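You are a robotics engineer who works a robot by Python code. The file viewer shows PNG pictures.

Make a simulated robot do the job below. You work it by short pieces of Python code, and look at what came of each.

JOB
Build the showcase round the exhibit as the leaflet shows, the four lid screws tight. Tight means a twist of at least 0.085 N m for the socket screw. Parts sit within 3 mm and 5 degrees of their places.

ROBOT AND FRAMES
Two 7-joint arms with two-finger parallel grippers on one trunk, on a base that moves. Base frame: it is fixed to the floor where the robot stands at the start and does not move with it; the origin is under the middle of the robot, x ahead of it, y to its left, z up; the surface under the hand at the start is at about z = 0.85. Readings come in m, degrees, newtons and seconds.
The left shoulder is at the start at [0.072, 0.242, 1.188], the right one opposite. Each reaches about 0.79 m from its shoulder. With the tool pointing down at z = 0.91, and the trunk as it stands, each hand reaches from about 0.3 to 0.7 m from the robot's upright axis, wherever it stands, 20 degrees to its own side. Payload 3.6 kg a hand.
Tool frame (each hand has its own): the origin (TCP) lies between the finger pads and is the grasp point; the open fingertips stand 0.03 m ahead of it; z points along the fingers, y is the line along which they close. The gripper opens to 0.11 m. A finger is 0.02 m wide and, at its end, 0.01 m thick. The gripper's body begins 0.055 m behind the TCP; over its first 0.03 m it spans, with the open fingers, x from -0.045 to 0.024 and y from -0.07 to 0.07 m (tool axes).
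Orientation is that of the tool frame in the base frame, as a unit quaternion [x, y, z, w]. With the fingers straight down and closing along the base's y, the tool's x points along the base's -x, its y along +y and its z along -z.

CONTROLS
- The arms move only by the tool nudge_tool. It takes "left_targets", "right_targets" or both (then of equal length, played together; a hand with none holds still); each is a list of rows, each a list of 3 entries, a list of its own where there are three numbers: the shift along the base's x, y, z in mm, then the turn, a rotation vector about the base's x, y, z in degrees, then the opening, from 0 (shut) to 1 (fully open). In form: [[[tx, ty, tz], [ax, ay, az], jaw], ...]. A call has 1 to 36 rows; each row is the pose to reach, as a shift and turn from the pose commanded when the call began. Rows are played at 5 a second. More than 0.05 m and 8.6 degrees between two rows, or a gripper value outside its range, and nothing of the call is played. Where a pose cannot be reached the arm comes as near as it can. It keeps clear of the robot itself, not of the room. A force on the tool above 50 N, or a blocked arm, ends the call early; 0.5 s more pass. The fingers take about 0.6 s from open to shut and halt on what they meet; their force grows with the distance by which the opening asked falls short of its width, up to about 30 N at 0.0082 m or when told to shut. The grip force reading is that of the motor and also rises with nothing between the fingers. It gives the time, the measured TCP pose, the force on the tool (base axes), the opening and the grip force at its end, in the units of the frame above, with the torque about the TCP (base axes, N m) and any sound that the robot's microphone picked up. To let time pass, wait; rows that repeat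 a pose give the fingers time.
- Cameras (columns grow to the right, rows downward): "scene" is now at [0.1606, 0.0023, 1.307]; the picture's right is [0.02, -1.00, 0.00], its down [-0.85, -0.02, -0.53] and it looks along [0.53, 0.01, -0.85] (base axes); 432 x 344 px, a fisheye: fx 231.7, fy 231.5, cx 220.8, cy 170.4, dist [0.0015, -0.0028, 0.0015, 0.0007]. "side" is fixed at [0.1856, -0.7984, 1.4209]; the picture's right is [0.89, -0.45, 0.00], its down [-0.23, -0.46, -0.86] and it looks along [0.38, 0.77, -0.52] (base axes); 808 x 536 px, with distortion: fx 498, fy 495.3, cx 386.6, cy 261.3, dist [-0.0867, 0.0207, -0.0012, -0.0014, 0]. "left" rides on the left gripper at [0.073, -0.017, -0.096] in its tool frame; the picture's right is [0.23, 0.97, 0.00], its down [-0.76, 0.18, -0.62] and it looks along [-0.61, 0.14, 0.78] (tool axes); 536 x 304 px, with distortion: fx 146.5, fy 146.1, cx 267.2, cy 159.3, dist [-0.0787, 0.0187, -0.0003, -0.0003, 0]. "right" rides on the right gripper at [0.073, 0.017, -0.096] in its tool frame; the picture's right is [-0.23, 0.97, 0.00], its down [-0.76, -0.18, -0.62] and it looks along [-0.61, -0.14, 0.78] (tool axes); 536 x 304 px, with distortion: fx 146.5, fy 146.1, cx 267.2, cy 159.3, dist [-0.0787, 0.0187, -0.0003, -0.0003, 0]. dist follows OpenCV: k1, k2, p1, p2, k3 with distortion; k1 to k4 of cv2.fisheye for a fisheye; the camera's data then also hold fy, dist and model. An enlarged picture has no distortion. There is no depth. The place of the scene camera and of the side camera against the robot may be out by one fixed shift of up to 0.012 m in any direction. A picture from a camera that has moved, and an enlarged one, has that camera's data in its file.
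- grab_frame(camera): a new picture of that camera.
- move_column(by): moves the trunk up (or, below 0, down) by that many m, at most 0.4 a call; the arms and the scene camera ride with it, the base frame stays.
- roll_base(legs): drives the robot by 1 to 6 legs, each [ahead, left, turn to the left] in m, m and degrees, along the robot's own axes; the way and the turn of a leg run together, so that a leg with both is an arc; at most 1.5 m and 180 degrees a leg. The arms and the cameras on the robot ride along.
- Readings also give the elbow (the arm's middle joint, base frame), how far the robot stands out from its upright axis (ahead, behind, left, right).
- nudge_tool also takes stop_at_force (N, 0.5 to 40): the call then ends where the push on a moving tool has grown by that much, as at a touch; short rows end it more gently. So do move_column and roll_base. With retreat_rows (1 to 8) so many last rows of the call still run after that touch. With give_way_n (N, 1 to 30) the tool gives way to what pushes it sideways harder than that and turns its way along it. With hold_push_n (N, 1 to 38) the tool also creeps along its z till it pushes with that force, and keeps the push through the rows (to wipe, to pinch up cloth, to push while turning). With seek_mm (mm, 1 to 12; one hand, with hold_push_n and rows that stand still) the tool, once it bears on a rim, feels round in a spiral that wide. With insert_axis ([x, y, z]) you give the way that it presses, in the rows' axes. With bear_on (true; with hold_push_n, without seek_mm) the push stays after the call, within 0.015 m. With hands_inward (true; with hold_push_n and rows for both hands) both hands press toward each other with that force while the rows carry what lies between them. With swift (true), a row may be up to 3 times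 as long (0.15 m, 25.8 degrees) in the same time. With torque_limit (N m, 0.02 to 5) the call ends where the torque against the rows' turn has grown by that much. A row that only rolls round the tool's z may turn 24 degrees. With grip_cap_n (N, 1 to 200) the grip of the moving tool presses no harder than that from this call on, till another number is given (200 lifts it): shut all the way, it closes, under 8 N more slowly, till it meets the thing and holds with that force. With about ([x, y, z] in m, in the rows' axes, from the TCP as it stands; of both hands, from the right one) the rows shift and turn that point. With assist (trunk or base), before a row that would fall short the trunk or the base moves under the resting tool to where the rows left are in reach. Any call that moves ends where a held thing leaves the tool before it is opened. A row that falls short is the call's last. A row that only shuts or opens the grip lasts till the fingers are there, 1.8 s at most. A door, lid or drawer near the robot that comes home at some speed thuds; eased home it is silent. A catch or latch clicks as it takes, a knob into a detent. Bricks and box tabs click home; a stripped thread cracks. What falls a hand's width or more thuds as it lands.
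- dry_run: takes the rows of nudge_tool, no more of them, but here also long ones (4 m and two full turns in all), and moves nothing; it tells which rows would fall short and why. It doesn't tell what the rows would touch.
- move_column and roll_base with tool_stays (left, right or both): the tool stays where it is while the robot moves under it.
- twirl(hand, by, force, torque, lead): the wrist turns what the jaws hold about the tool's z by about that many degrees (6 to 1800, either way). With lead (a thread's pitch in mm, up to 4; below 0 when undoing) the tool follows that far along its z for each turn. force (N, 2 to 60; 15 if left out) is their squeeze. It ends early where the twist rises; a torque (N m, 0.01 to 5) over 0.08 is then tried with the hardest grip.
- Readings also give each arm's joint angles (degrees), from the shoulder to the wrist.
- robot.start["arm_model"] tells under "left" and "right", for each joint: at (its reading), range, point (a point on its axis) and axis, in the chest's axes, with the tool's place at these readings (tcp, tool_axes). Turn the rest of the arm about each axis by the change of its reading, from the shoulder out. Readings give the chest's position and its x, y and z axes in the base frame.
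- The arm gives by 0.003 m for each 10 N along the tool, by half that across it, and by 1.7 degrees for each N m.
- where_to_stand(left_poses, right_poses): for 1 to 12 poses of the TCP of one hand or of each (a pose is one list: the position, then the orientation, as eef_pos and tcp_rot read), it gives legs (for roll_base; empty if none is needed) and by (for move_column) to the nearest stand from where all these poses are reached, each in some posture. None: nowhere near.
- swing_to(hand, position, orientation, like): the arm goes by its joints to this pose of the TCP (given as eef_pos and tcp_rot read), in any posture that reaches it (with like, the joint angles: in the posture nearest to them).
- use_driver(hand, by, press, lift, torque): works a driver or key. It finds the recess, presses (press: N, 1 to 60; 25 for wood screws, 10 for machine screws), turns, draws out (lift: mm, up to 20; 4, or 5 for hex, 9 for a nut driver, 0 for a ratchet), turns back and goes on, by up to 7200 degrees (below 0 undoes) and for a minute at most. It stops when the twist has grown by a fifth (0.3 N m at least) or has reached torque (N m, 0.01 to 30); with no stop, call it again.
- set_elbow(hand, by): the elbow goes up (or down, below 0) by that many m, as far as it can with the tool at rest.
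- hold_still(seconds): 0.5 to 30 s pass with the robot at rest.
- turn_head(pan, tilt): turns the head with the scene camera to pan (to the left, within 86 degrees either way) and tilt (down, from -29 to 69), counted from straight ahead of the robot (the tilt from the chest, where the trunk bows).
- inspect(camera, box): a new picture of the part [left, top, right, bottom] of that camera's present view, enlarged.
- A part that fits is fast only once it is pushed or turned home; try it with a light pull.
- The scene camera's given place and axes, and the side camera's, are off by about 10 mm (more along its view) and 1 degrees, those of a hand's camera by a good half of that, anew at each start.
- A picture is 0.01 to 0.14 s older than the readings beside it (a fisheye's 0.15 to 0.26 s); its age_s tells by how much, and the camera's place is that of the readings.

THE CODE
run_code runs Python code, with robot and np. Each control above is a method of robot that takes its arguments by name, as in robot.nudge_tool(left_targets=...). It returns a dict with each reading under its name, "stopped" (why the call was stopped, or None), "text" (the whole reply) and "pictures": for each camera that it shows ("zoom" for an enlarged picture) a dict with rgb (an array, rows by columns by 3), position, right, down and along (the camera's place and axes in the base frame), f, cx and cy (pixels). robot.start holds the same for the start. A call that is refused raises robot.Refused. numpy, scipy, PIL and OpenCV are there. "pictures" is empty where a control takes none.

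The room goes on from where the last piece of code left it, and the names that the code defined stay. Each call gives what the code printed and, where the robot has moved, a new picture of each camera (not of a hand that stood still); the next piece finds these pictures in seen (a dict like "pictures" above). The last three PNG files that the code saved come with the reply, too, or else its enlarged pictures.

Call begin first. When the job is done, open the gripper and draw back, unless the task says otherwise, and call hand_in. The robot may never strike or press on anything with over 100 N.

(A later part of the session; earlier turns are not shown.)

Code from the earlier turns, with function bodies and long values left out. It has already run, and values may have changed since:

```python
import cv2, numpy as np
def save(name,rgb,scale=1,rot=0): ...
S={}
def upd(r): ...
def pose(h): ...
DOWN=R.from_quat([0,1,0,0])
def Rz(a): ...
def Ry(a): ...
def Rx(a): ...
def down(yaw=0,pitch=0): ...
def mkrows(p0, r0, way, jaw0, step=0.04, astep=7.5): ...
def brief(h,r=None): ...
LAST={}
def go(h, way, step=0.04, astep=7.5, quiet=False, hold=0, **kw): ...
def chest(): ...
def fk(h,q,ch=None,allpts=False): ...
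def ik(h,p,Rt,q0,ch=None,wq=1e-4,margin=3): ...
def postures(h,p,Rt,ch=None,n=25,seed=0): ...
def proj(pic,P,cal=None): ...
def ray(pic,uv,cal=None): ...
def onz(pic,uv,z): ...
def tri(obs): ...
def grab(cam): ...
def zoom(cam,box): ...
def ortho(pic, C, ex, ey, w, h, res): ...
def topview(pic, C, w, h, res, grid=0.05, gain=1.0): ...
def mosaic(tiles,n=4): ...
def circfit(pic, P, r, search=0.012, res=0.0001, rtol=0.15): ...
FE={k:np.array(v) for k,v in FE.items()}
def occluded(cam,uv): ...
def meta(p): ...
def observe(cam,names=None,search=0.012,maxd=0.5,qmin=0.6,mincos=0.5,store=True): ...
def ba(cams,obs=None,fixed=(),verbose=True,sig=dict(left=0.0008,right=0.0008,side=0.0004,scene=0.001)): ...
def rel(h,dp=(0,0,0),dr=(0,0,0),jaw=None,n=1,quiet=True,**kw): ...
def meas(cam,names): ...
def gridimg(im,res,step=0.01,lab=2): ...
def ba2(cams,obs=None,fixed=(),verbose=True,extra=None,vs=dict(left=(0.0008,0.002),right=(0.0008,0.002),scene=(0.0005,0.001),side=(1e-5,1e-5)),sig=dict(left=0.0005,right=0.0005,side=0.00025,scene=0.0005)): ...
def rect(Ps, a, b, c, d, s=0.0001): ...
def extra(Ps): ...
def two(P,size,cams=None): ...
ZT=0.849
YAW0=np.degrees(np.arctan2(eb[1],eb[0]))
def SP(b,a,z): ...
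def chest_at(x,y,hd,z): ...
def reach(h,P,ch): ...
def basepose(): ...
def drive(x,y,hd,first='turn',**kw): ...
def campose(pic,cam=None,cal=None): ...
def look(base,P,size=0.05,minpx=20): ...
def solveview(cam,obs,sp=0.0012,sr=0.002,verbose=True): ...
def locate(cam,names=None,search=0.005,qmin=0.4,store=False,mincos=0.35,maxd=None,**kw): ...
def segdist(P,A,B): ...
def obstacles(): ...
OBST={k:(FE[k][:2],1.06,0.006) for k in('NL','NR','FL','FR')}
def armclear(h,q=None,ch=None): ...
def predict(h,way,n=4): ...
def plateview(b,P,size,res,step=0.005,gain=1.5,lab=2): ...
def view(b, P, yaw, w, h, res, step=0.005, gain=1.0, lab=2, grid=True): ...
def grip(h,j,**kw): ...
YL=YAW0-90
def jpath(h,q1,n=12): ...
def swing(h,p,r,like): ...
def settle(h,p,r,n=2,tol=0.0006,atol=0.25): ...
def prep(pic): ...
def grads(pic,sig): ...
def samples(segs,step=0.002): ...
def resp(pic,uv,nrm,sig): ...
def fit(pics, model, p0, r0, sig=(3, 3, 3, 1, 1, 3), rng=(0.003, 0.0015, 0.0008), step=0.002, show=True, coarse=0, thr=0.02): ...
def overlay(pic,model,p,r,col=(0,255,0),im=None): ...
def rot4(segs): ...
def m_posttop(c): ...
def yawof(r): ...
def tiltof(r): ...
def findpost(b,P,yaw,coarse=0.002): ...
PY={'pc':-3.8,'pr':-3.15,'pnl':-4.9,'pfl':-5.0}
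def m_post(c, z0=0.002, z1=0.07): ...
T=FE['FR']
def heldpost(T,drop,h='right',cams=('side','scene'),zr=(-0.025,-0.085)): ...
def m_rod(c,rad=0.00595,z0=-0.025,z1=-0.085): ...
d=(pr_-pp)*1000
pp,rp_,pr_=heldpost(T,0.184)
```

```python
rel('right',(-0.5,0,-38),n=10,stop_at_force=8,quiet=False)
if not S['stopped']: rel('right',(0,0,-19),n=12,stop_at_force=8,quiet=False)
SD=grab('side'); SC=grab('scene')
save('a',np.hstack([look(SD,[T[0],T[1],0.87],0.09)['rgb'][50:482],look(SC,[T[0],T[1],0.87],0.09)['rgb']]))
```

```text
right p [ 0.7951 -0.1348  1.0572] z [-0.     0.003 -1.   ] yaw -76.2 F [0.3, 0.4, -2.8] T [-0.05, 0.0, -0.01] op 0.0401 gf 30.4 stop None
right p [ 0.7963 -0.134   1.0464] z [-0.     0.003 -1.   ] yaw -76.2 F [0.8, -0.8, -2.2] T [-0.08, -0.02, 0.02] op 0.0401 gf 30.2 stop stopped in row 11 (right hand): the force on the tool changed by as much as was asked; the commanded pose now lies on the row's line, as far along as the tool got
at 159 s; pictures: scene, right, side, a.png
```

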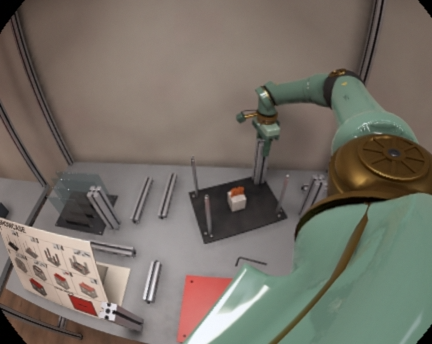

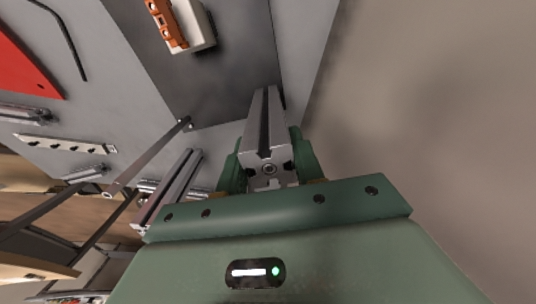

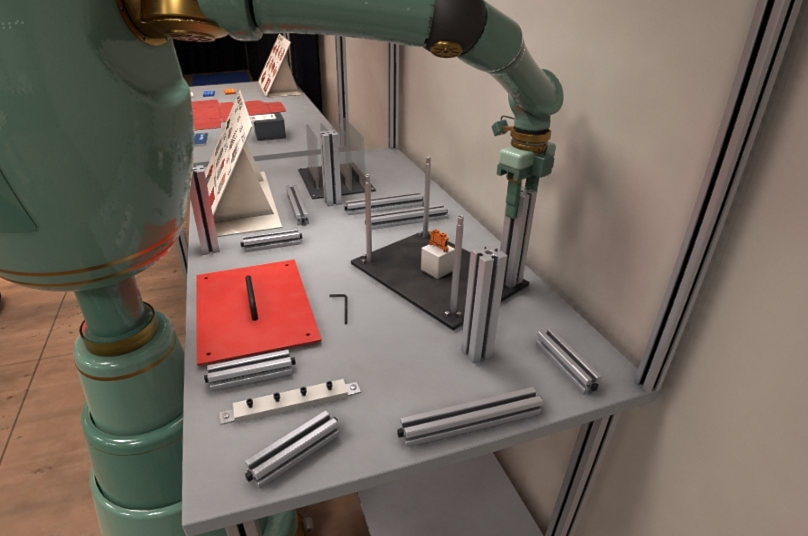

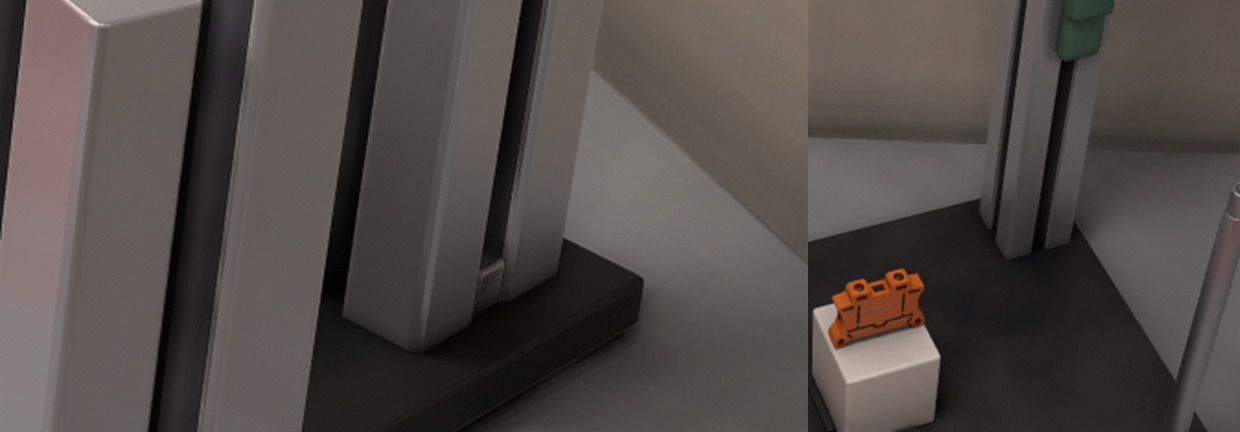

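```python
rel('right',(0,0,-1)); grip('right',0.52)
go('right',[([T[0],T[1],1.12],down(YL)),([0.74,-0.03,1.16],down(YL))],step=0.03); print(S['right_joint angles'])
OBST['FR']=(FE['FR'][:2],1.061,0.028)
b=grab('right'); SD=grab('side'); findpost(SD,FE['FR']+[0,0,0.001],YAW0); save('a',LAST['ims'][0])
go('right',[([0.66,0.02,1.17],down(-70))])
drive(0.06,0.03,24); upd(robot.turn_head(pan=-35,tilt=42)); brief('right'); print(S['right_joint angles'])
```

```text
right p [ 0.7959 -0.1343  1.0466] z [-0.002  0.001 -1.   ] yaw -76.2 F [0.8, 0.2, -0.5] T [-0.01, -0.02, 0.0] op 0.0569 gf 0.1 stop None
right p [ 0.7386 -0.0312  1.1594] z [ 0.  0. -1.] yaw -76.2 F [0.3, -0.7, -0.2] T [-0.02, 0.01, 0.03] op 0.0569 gf 0.0 stop None
[89.7, 83.8, -98.6, 86.8, -118.4, 95.6, -79.3]
post [ 795.6 -134.2 1061. ] 13.79 [0.79]
right p [0.6597 0.0207 1.1697] z [-0.003  0.01  -1.   ] yaw -70.4 F [-0.4, 1.1, -0.2] T [0.02, -0.06, -0.04] op 0.0569 gf 0.0 stop None
base [0.0627, 0.0261, 23.9] None
right p [ 0.5866 -0.2505  1.169 ] z [ 0.001  0.011 -1.   ] yaw -96.6 F [-0.4, 0.2, 0.9] T [0.02, -0.03, -0.01] op 0.0569 gf 0.0 stop None
[89.1, 84.4, -96.1, 105.7, -122.0, 98.1, -67.8]
at 168 s; pictures: scene, right, left, side, a.png
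```

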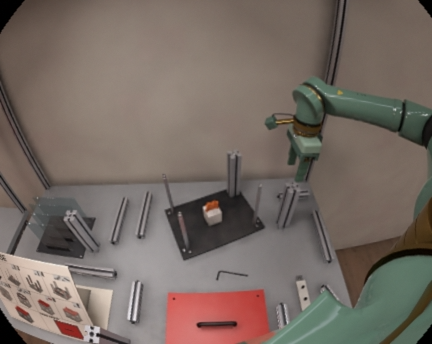

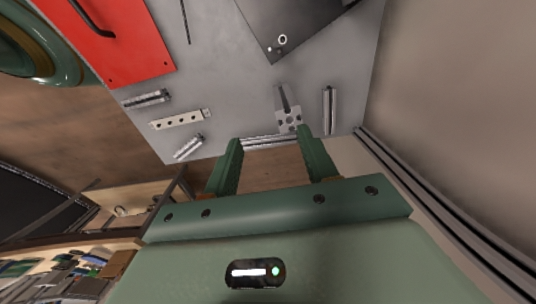

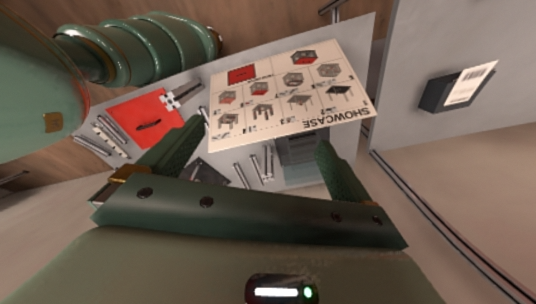

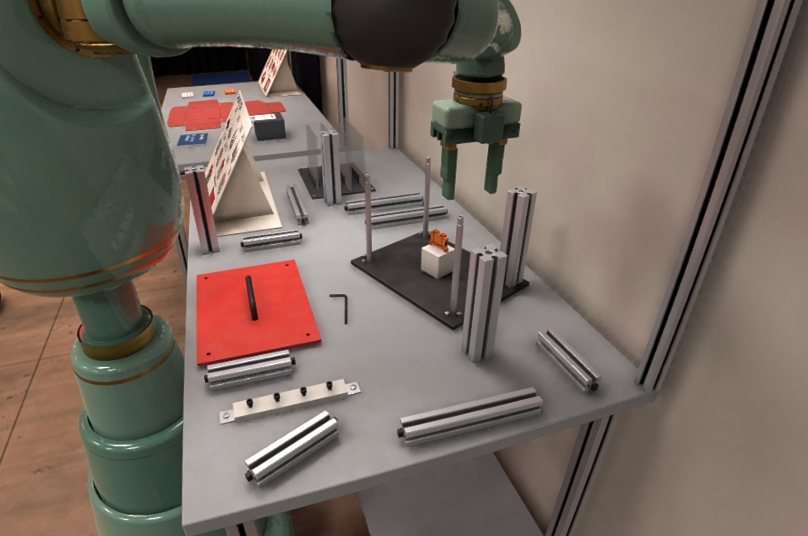

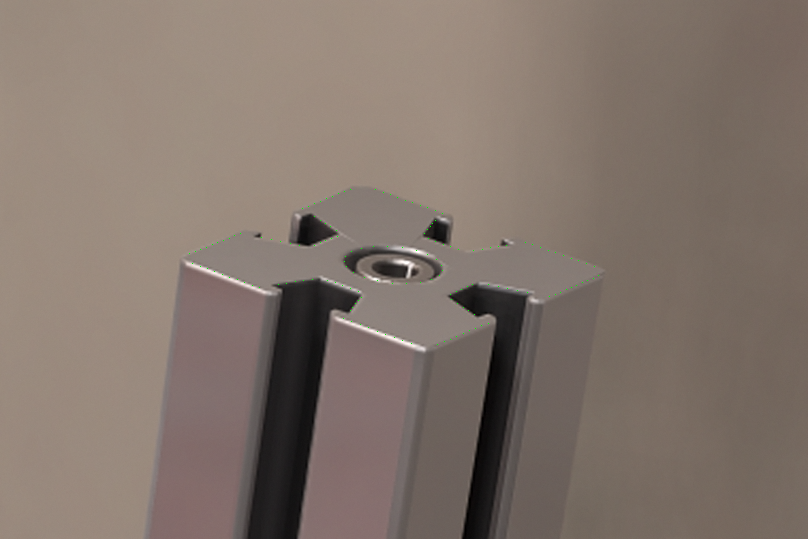

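```python
def pickpost(h,k,dyaw=-90):
    P=np.array([FE[k][0],FE[k][1],1.035]); rr=down(PY[k]+dyaw)
    go(h,[(P+[0,0,0.10],rr,0.62)],quiet=True)
    b=grab(h); p,y=findpost(b,FE[k],PY[k],coarse=0.003); PY[k]=y
    if np.linalg.norm(p[:2]-P[:2])>0.003: raise Exception('post not where expected')
    rr=down(y+dyaw)
    go(h,[(P+[0,0,0.055],rr)],step=0.02,quiet=True); go(h,[(P,rr)],step=0.01,stop_at_force=6,quiet=True)
    if S['stopped']: raise Exception('touch')
    settle(h,P,rr); brief(h); grip(h,0); z0=pose(h)[0][2]
    go(h,[(P+[0,0,0.02],rr)],step=0.01); print(S[h+'_joint angles'],armclear(h))
    del OBST[k]; del FE[k]
    return z0-ZT,rr
def overrod(h,T,drop,rr,cams=('side','scene')):
    go(h,[([T[0],T[1],1.06+drop+0.03],rr)],step=0.02,quiet=True); settle(h,[T[0],T[1],1.06+drop+0.03],rr)
    pp,rp_,pr_=heldpost(T,drop,h,cams); d=(pr_-pp)*1000
    if np.abs(d[:2]).max()>5: raise Exception('offset large')
    rel(h,(d[0],d[1],d[2]+5),n=4)
    pp,rp_,pr_=heldpost(T,drop,h,cams); save('a',mosaic(LAST['ims'],2)); return pp,rp_,pr_
drop,rr=pickpost('right','pr'); print(drop)
p,_=pose('right'); go('right',[([p[0],p[1],1.28],rr)],step=0.03); print(S['right_joint angles'])
T=FE['NR']; pp,rp_,pr_=overrod('right',T,drop,down(YL)); print(S['right_joint angles'])
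```

```text
post [ 614.3 -276.4 1049.1] -3.3 [0.98]
right p [ 0.613  -0.2779  1.0352] z [-0.003  0.    -1.   ] yaw -93.2 F [-0.1, 0.2, -0.6] T [0.0, -0.01, 0.02] op 0.068 gf 0.0 stop None
right p [ 0.6123 -0.278   1.0356] z [-0.003 -0.003 -1.   ] yaw -93.2 F [-1.1, -0.3, 0.4] T [0.01, -0.02, 0.02] op 0.0399 gf 29.8 stop None
right p [ 0.6132 -0.2796  1.0528] z [ 0.004 -0.004 -1.   ] yaw -93.6 F [0.4, -0.2, -2.6] T [-0.01, -0.03, 0.01] op 0.0399 gf 29.7 stop None
[74.0, 77.2, -99.0, 89.8, -115.7, 75.5, -69.4] [('upper', 'pr', 0.328), ('fore', 'pr', 0.118), ('wrist', 'pr', 0.043)]
0.1866000000000001
right p [ 0.6144 -0.2786  1.2812] z [ 0.002  0.004 -1.   ] yaw -93.1 F [0.3, 0.4, -2.2] T [0.0, 0.04, -0.02] op 0.0399 gf 30.2 stop None
[97.8, 82.5, -85.4, 96.3, -132.0, 125.4, -92.8]
rod [-0.55 -0.29  0.  ] [0.98, 1.0] foot-T [-1.72  1.12 30.09] foot-rod [-1.18  1.41 30.09] tilt [ 0.18 -0.04] dyaw 0.39 [0.92, 0.86, 0.99, 0.94]
rod [-0.37 -0.05  0.  ] [0.95, 1.0] foot-T [0.75 1.02 4.98] foot-rod [1.12 1.07 4.98] tilt [ 0.03 -0.46] dyaw -0.05 [0.87, 0.92, 0.99, 0.95]
[94.7, 69.1, -88.6, 95.6, -126.4, 115.5, -91.3]
at 181 s; pictures: scene, right, side, a.png
```

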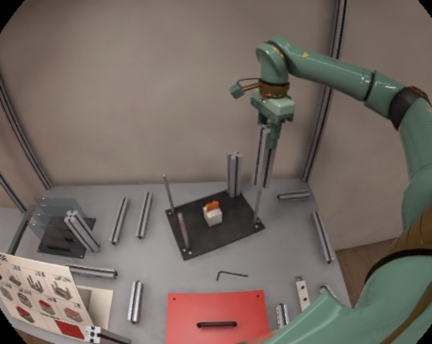

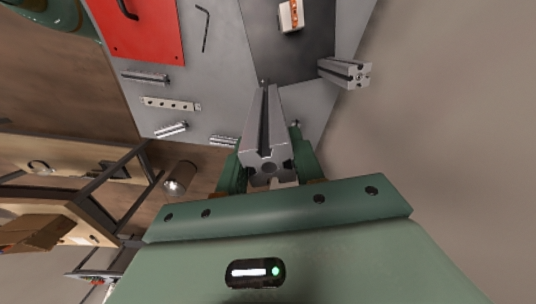

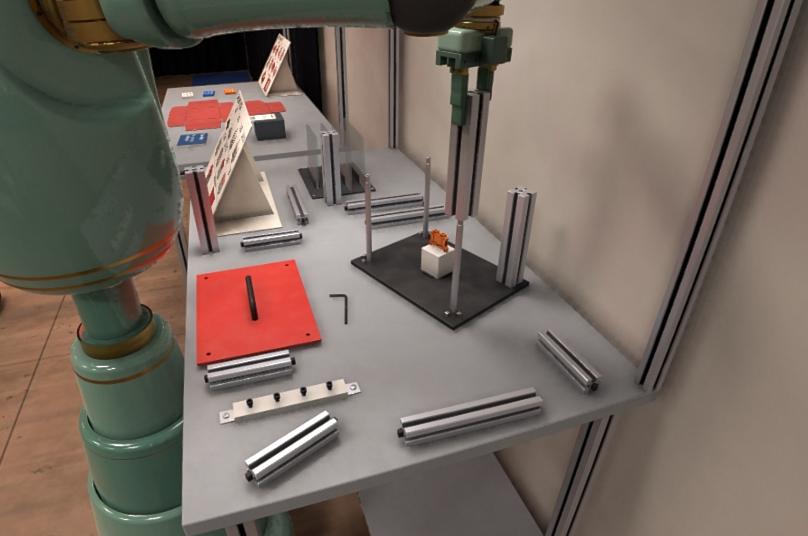

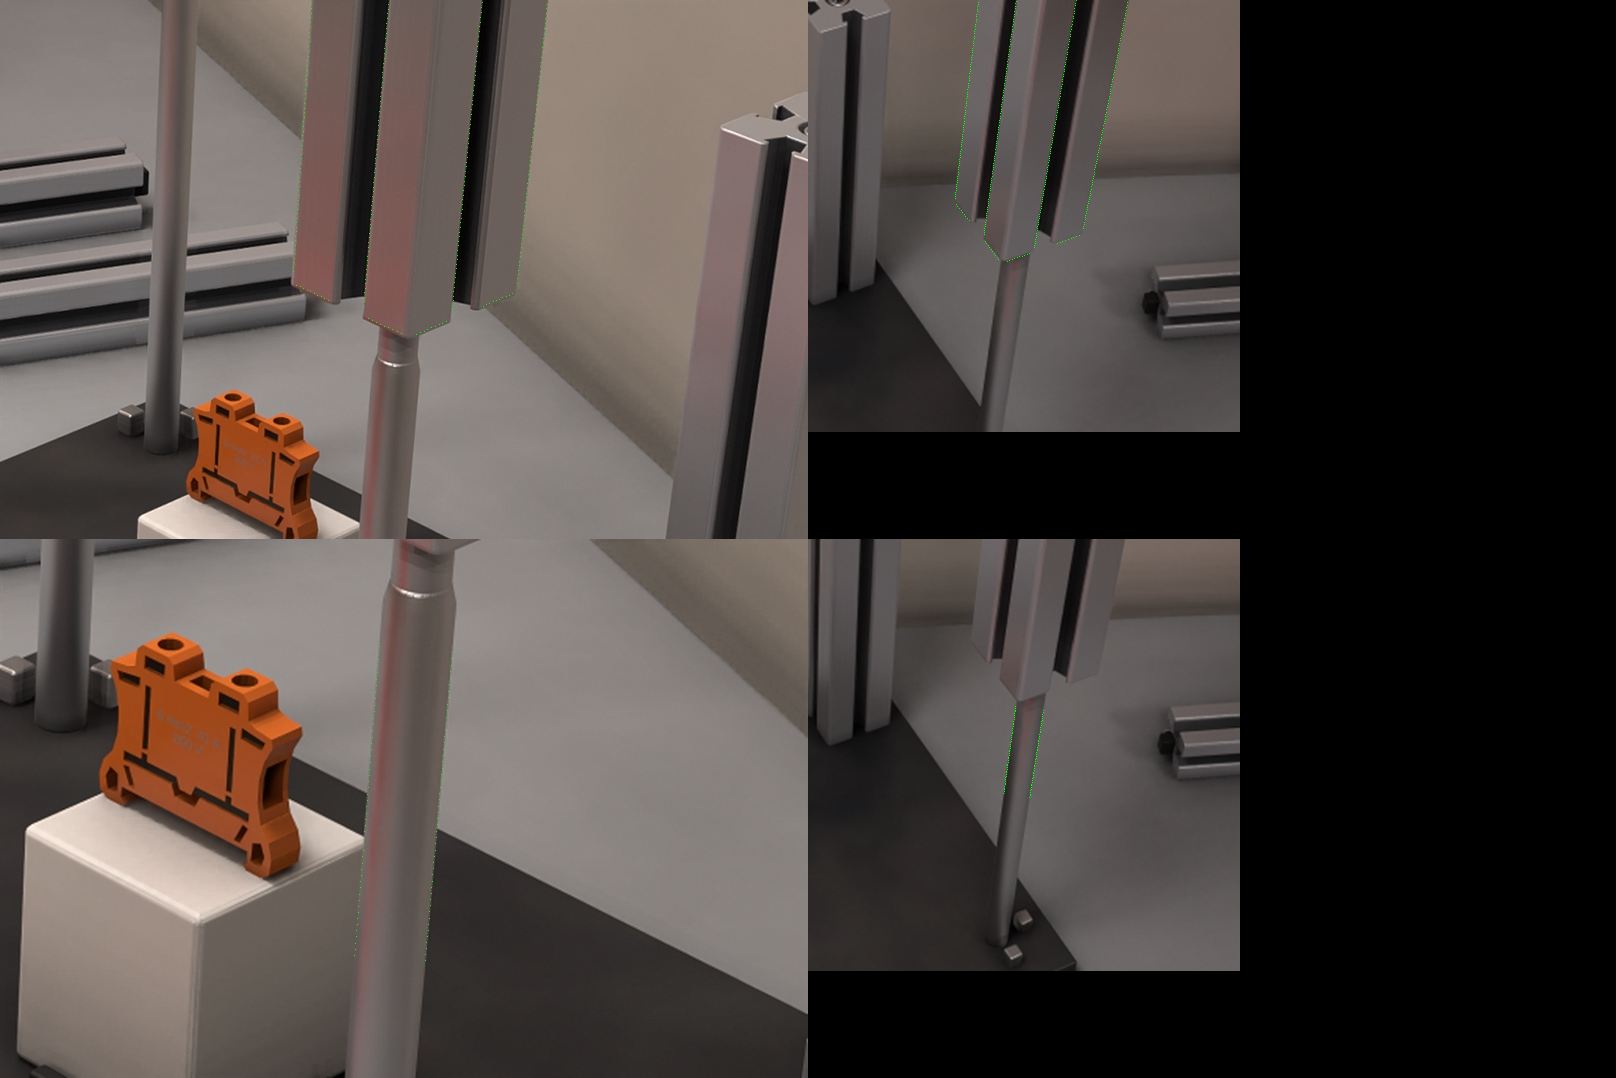

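```python
def trimpost(h,T,drop,pp,pr_,cams=('side','scene'),tol=0.75):
    rp_=None
    for i in range(5):
        d=(pr_-pp)*1000
        if np.hypot(d[0],d[1])<tol: return True
        rel(h,(d[0]*0.8,d[1]*0.8,0)); pp,rp_,pr_=heldpost(T,drop,h,cams)
    return False
def slidepost(h,T,drop):
    rel(h,(0,0,-35),n=12,stop_at_force=8,quiet=False)
    if S['stopped']: return False
    for i in range(2):
        p,q=pose(h); d=np.clip((T-p)*500,-0.8,0.8); dr=np.degrees((down(YAW0+90*round((yawof(q*DOWN.inv())-YAW0)/90))*q.inv()).as_rotvec())*0.5
        rel(h,(d[0],d[1],-60),dr,n=14,stop_at_force=10,quiet=False)
        if S['stopped']: return False
    p,q=pose(h); rel(h,(0,0,(0.861+drop+0.013-p[2])*1000),n=10,stop_at_force=8,quiet=False)
    if S['stopped']: return False
    rel(h,(0,0,-19),n=12,stop_at_force=8,quiet=False); print('foot z',pose(h)[0][2]-drop)
    return abs(pose(h)[0][2]-drop-0.861)<0.003
if trimpost('right',T,drop,pp,pr_): print(slidepost('right',T,drop))
SD=grab('side'); SC=grab('scene')
save('a',np.hstack([look(SD,[T[0],T[1],0.87],0.09)['rgb'][50:482],look(SC,[T[0],T[1],0.87],0.09)['rgb']]))
```

```text
rod [-0.49 -0.2   0.  ] [0.92, 1.0] foot-T [-0.08  1.26  3.81] foot-rod [0.41 1.46 3.81] tilt [-0.01 -0.47] dyaw -0.05 [0.92, 0.89, 0.97, 0.93]
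rod [-0.63 -0.4  -0.  ] [0.95, 1.0] foot-T [-1.76 -1.37  5.49] foot-rod [-1.13 -0.97  5.49] tilt [ 0.02 -0.46] dyaw -0.05 [0.86, 0.92, 0.98, 0.95]
rod [-0.54 -0.28 -0.  ] [0.98, 1.0] foot-T [-0.84 -1.4   5.1 ] foot-rod [-0.3  -1.12  5.1 ] tilt [ 0.02 -0.48] dyaw 0.01 [0.83, 0.93, 0.98, 0.97]
rod [-0.59 -0.35  0.  ] [0.92, 1.0] foot-T [-0.11 -0.01  4.82] foot-rod [0.48 0.34 4.82] tilt [ 0.03 -0.47] dyaw -0.05 [0.84, 0.93, 0.98, 0.97]
right p [ 0.631  -0.1759  1.2165] z [-0.001  0.006 -1.   ] yaw -76.4 F [0.7, -0.1, -2.4] T [0.01, -0.02, -0.01] op 0.0399 gf 30.1 stop None
right p [ 0.6309 -0.1742  1.1558] z [-0.003  0.005 -1.   ] yaw -76.6 F [-0.6, -0.5, -3.1] T [-0.02, 0.09, 0.01] op 0.0399 gf 30.1 stop None
right p [ 0.6303 -0.1749  1.0955] z [ 0.002  0.003 -1.   ] yaw -76.4 F [-2.4, -0.2, -1.5] T [-0.04, 0.18, 0.0] op 0.0399 gf 29.9 stop None
right p [ 0.6308 -0.1752  1.0616] z [ 0.002  0.003 -1.   ] yaw -76.4 F [-0.8, 0.1, -3.4] T [-0.04, 0.13, 0.02] op 0.0399 gf 30.5 stop None
right p [ 0.6301 -0.175   1.0477] z [ 0.002  0.003 -1.   ] yaw -76.4 F [-0.4, -0.7, -1.1] T [-0.04, 0.17, 0.01] op 0.0399 gf 30.2 stop stopped in row 12 (right hand): the force on the tool changed by as much as was asked; the commanded pose now lies on the row's line, as far along as the tool got
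foot z 0.8611
True
at 198 s; pictures: scene, right, side, a.png
```

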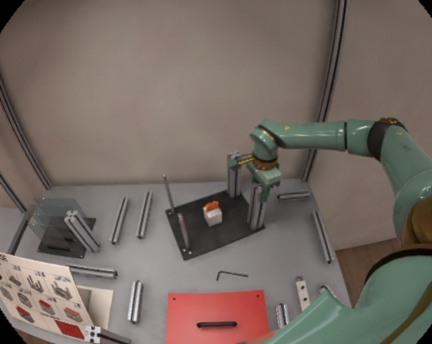

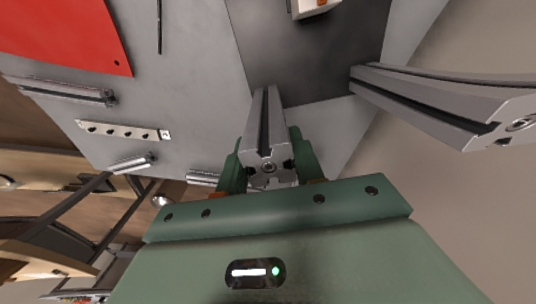

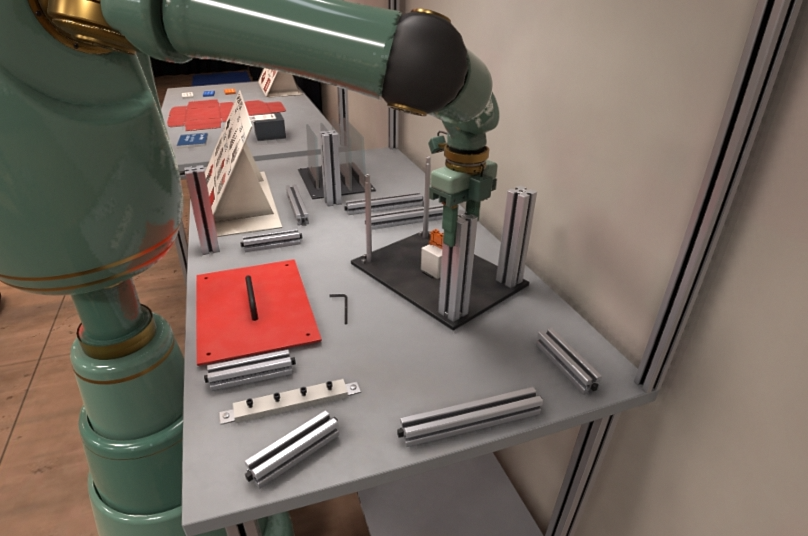

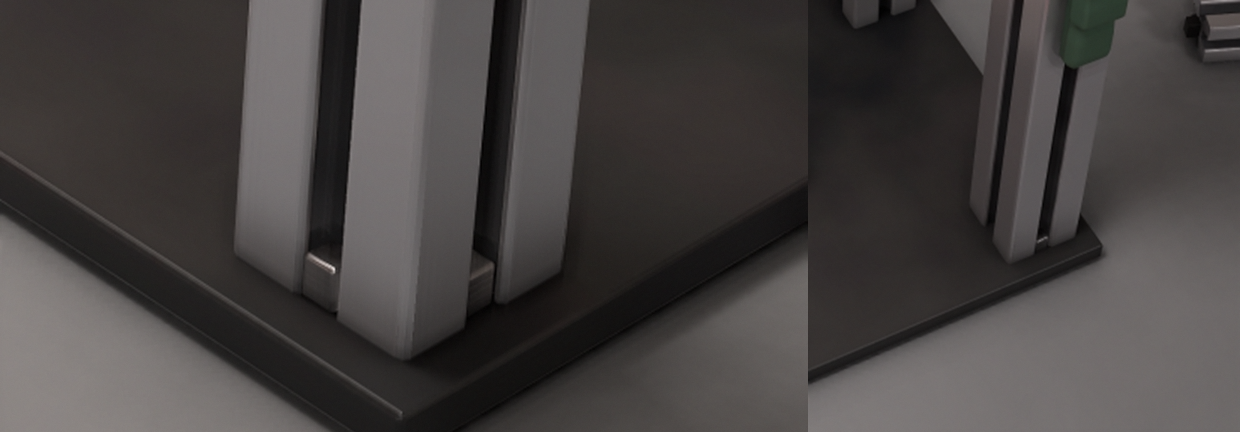

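```python
def leavepost(h,T,k,then):
    rel(h,(0,0,-0.5)); grip(h,0.52); rr=pose(h)[1]
    go(h,[([T[0],T[1],1.13],rr),then],step=0.03); OBST[k]=(FE[k][:2],1.061,0.028)
    findpost(grab('side'),FE[k]*[1,1,0]+[0,0,1.061],YAW0)
leavepost('right',T,'NR',([0.60,-0.16,1.22],down(-70)))
upd(robot.turn_head(pan=15,tilt=50))
SD=grab('side'); SC=grab('scene')
Za=look(SD,[0.33,0.4,1.0],0.35); Zb=look(SC,[0.33,0.48,1.0],0.42)
save('a',mosaic([Za['rgb'],Zb['rgb']],2))
```

```text
right p [ 0.6297 -0.1747  1.0475] z [ 0.005  0.003 -1.   ] yaw -76.4 F [0.2, 0.5, 0.0] T [0.02, -0.01, 0.0] op 0.0568 gf 0.1 stop None
right p [ 0.6009 -0.1618  1.2203] z [ 0.004 -0.008 -1.   ] yaw -70.0 F [1.0, 0.6, 0.3] T [0.0, 0.0, -0.02] op 0.0568 gf 0.2 stop None
post [ 630.7 -175.6 1061.3] 13.75 [0.88]
at 203 s; pictures: scene, right, side, a.png
```

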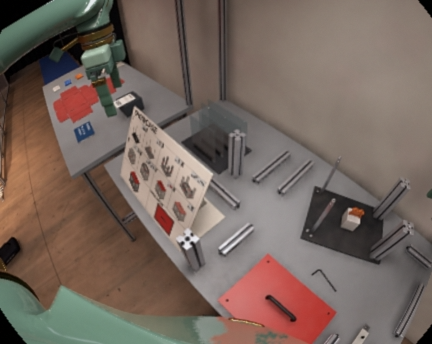

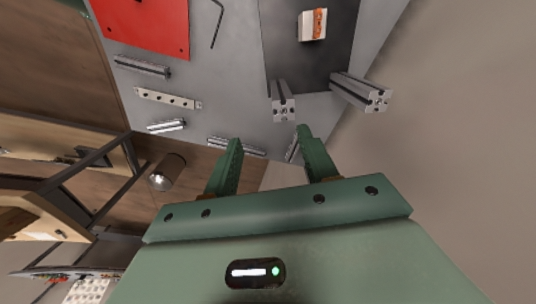

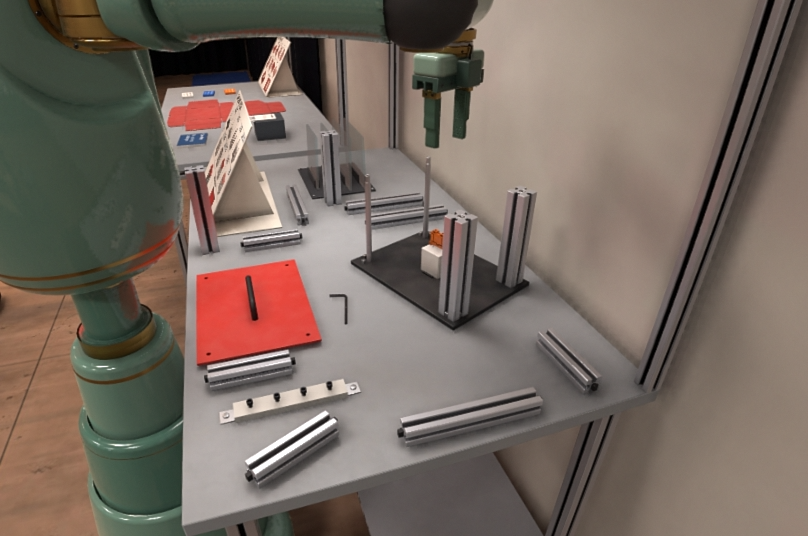

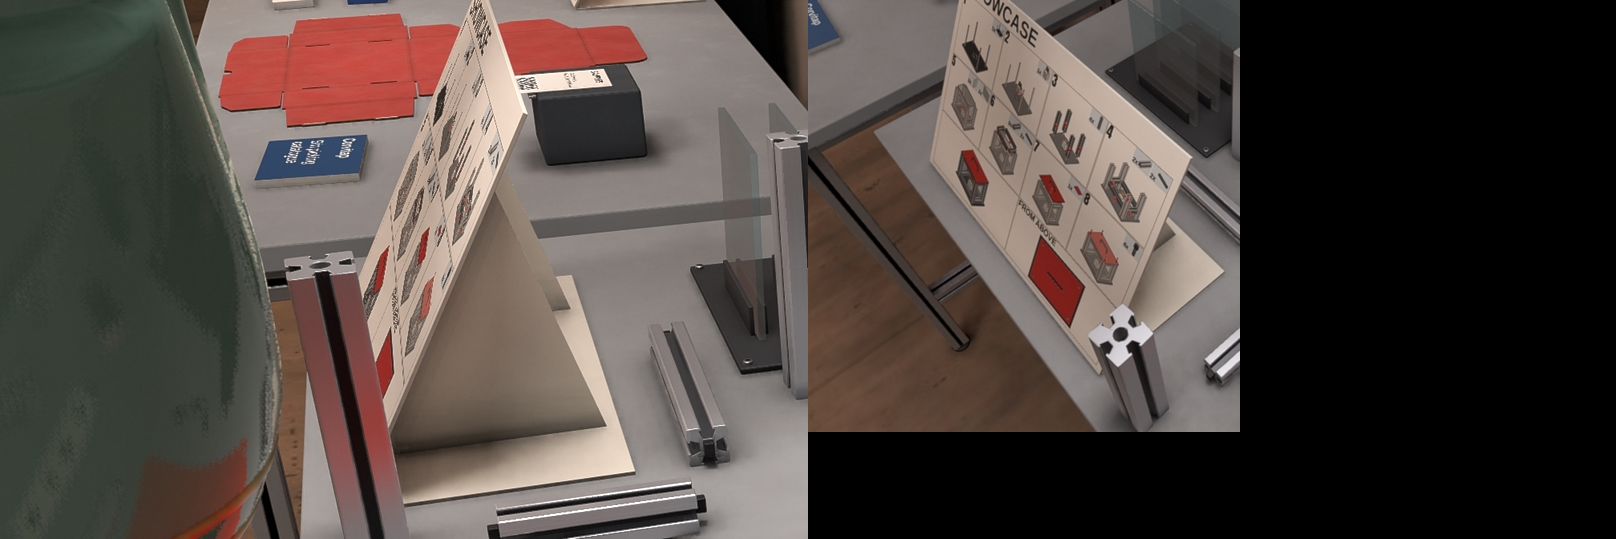

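```python
print(tri([(Za,(524,110)),(Zb,(382,156))]),tri([(Za,(635,473)),(Zb,(415,271))]),tri([(SD,(240,91)),(SC,(135,107))]),onz(Zb,(294,375),0.852),onz(Zb,(123,163),0.852))
Za=look(SD,[0.68,0.55,0.95],0.3); Zb=look(SC,[0.68,0.55,0.95],0.3)
save('a',Za['rgb'],1.5); save('b',Zb['rgb'],2)
```

```text
(array([0.40830085, 0.34312107, 1.11412548]), [2.43, 2.43]) (array([0.449271  , 0.33743601, 0.84837389]), [2.64, 2.64]) (array([0.46969276, 0.759112  , 1.10938068]), [2.71, 2.71]) [0.25794785 0.36057246 0.852     ] [0.31563535 0.7747063  0.852     ]
at 203 s; pictures: a.png, b.png
```

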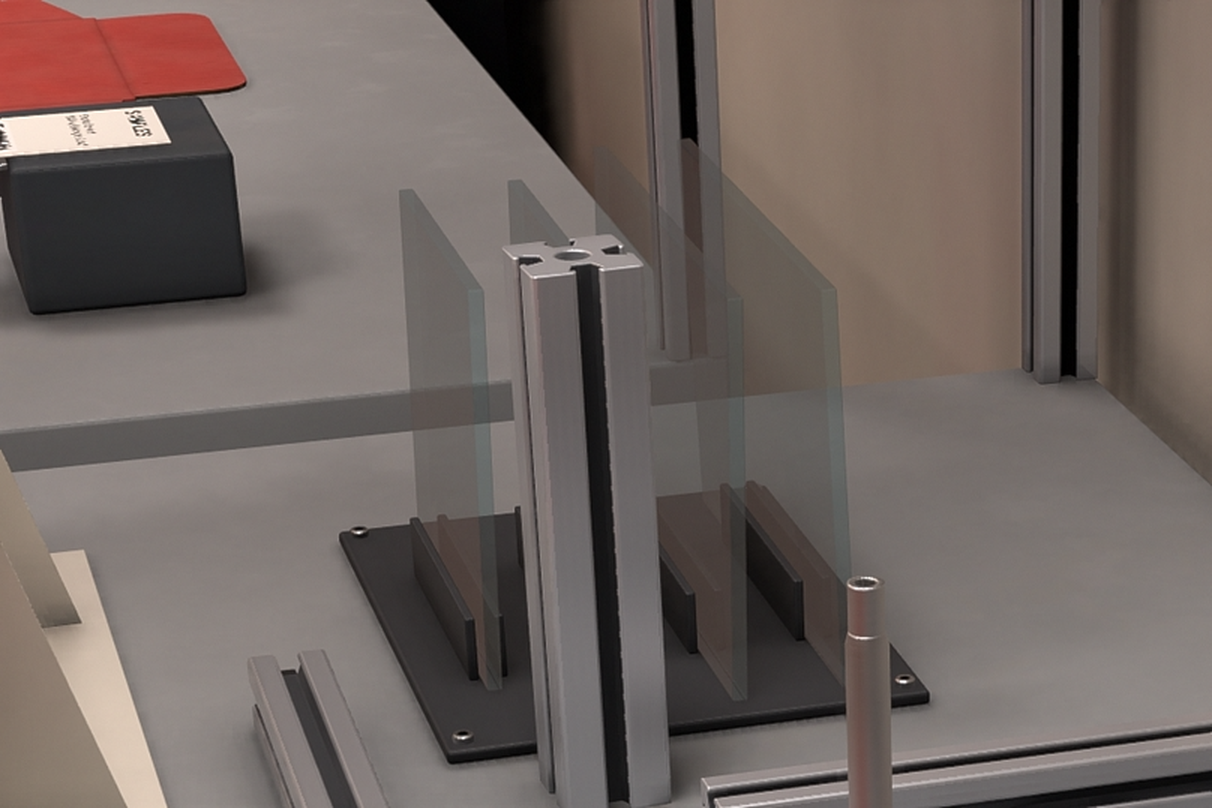

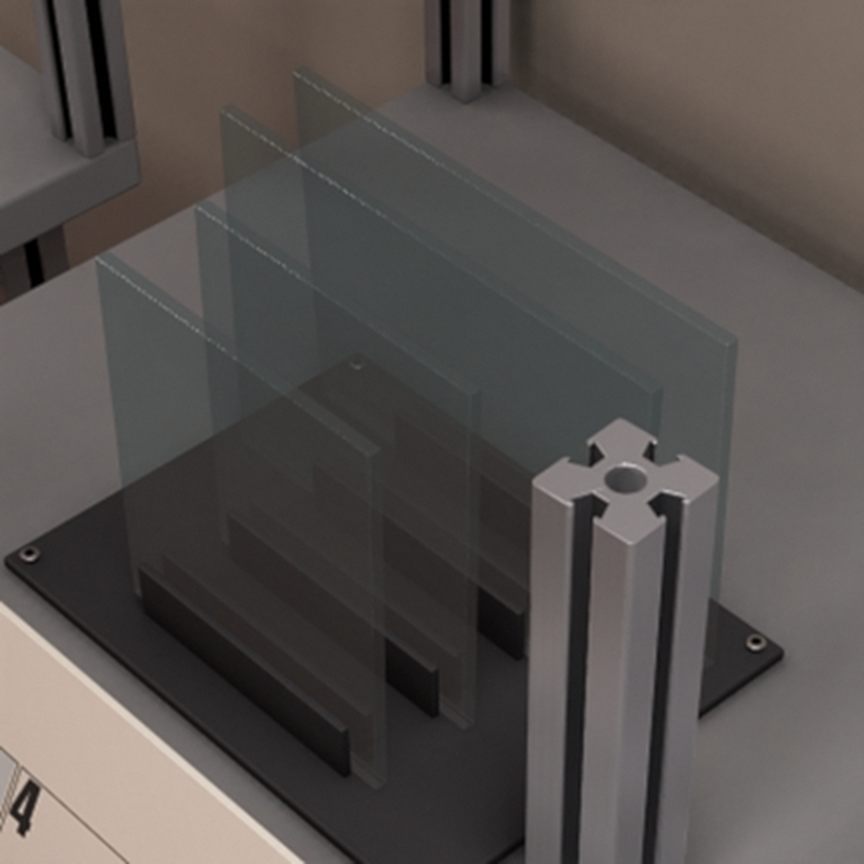

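```python
for k in list(OBST):
    if k.startswith('leaf'): del OBST[k]
for i,t in enumerate(np.linspace(0,1,12)): OBST['leaf%d'%i]=(np.array([0.408,0.343])*(1-t)+np.array([0.47,0.76])*t,1.115,0.01)
drive(0.063,0.04,50); upd(robot.turn_head(pan=-52,tilt=42)); brief('right')
rr=down(PY['pnl']-90)
predict('right',[([0.40,0.22,1.22],rr),([0.267,0.302,1.16],rr),([0.267,0.302,1.035],rr),([0.267,0.302,1.25],rr)])
go('right',[([0.40,0.22,1.22],rr),([0.267,0.302,1.16],rr)]); print(S['right_joint angles'],armclear('right'))
```

```text
base [0.0615, 0.0414, 49.9] None
right p [0.6302 0.1103 1.2204] z [ 0.007 -0.005 -1.   ] yaw -43.8 F [0.1, 0.0, -0.5] T [0.02, 0.0, 0.01] op 0.0568 gf 0.0 stop None
[0.4  0.22 1.22] [  79.   40.  -76.  123. -138.  124.    3.] err 0.0000 ('wrist', 'leaf0', 0.193)
[0.267 0.302 1.16 ] [  73.   12.  -83.  109. -148.  122.   17.] err 0.0000 ('wrist', 'pnl', 0.148)
[0.267 0.302 1.035] [  59.   12.  -89.   99. -157.  108.   18.] err 0.0000 ('wrist', 'pnl', 0.023)
[0.267 0.302 1.25 ] [  83.   11.  -76.  110. -141.  131.   15.] err 0.0000 ('wrist', 'pnl', 0.077)
right p [0.2649 0.3019 1.1576] z [-0.006  0.003 -1.   ] yaw -94.9 F [-0.6, -0.4, -1.2] T [0.02, 0.0, 0.0] op 0.0568 gf 0.1 stop None
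[75.6, 12.4, -85.7, 109.1, -143.5, 117.4, 21.0] [('upper', 'NL', 0.218), ('fore', 'leaf0', 0.199), ('wrist', 'pnl', 0.147)]
at 211 s; pictures: scene, right, left, side
```

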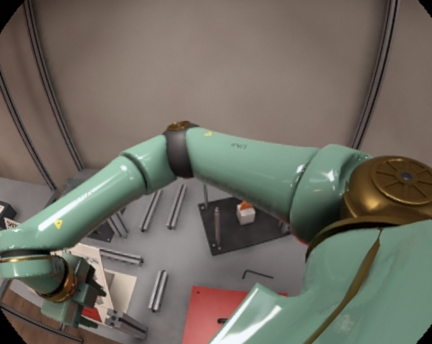

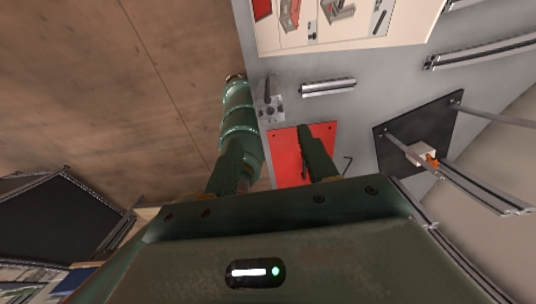

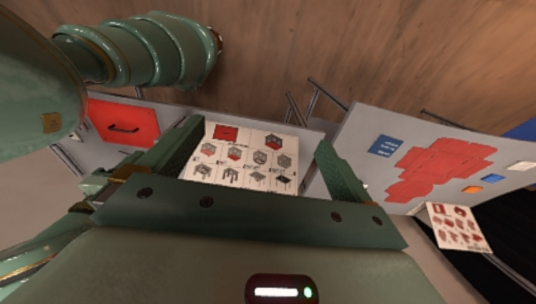

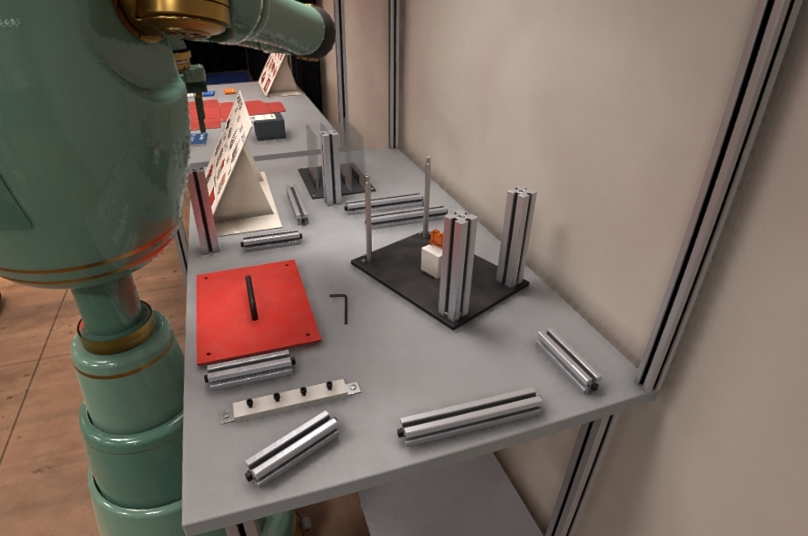

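```python
drop,rr=pickpost('right','pnl'); print(drop)
go('right',[([0.267,0.295,1.12],rr),([0.33,0.22,1.28],rr)],step=0.03); print(S['right_joint angles'])
go('right',[([0.60,0.14,1.285],down(YL))],step=0.035); print(S['right_joint angles'])
T=FE['FL']; pp,rp_,pr_=overrod('right',T,drop,down(YL)); print(S['right_joint angles'])
```

```text
post [ 268.6  301.3 1049.6] -4.26 [0.81]
right p [0.2665 0.3017 1.0348] z [ 0.  0. -1.] yaw -94.5 F [0.1, -0.4, 0.3] T [0.04, 0.01, 0.05] op 0.0682 gf 0.1 stop None
right p [0.2666 0.3019 1.0345] z [-0.004 -0.001 -1.   ] yaw -94.0 F [1.0, -0.3, 0.2] T [-0.1, -0.06, -0.02] op 0.0398 gf 30.2 stop None
right p [0.2677 0.3018 1.0549] z [-0.001 -0.001 -1.   ] yaw -94.5 F [0.2, -0.1, -3.5] T [0.04, 0.0, 0.02] op 0.0401 gf 30.2 stop None
[69.0, 12.0, -96.5, 101.9, -145.0, 101.3, 25.7] [('upper', 'NL', 0.183), ('fore', 'pnl', 0.12), ('wrist', 'pnl', 0.045)]
0.1855
right p [0.3297 0.2205 1.2817] z [-0.001 -0.001 -1.   ] yaw -94.5 F [-0.5, -0.6, -3.4] T [0.01, -0.01, 0.0] op 0.0399 gf 29.4 stop None
[93.1, 31.0, -79.0, 126.5, -123.6, 122.1, 18.8]
right p [0.6003 0.138  1.2835] z [ 0.002  0.003 -1.   ] yaw -76.2 F [-0.4, 0.3, -2.5] T [0.03, 0.0, 0.01] op 0.0399 gf 30.3 stop None
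[102.8, 66.0, -92.7, 105.9, -123.5, 118.3, -53.4]
rod [-0.71 -0.7  -0.  ] [0.83, 0.93] foot-T [-1.62 -1.95 29.63] foot-rod [-0.91 -1.25 29.63] tilt [-0.03 -0.14] dyaw 0.26 [0.92, 0.54, 0.92, 0.55]
rod [-0.73 -0.68  0.  ] [0.87, 0.95] foot-T [-0.73 -2.75  5.08] foot-rod [ 0.   -2.07  5.08] tilt [0.  0.3] dyaw -1.56 [0.66, 0.58, 0.61, 0.62]
[99.5, 62.8, -96.8, 74.7, -123.3, 112.3, -78.6]
at 228 s; pictures: scene, right, side, a.png
```

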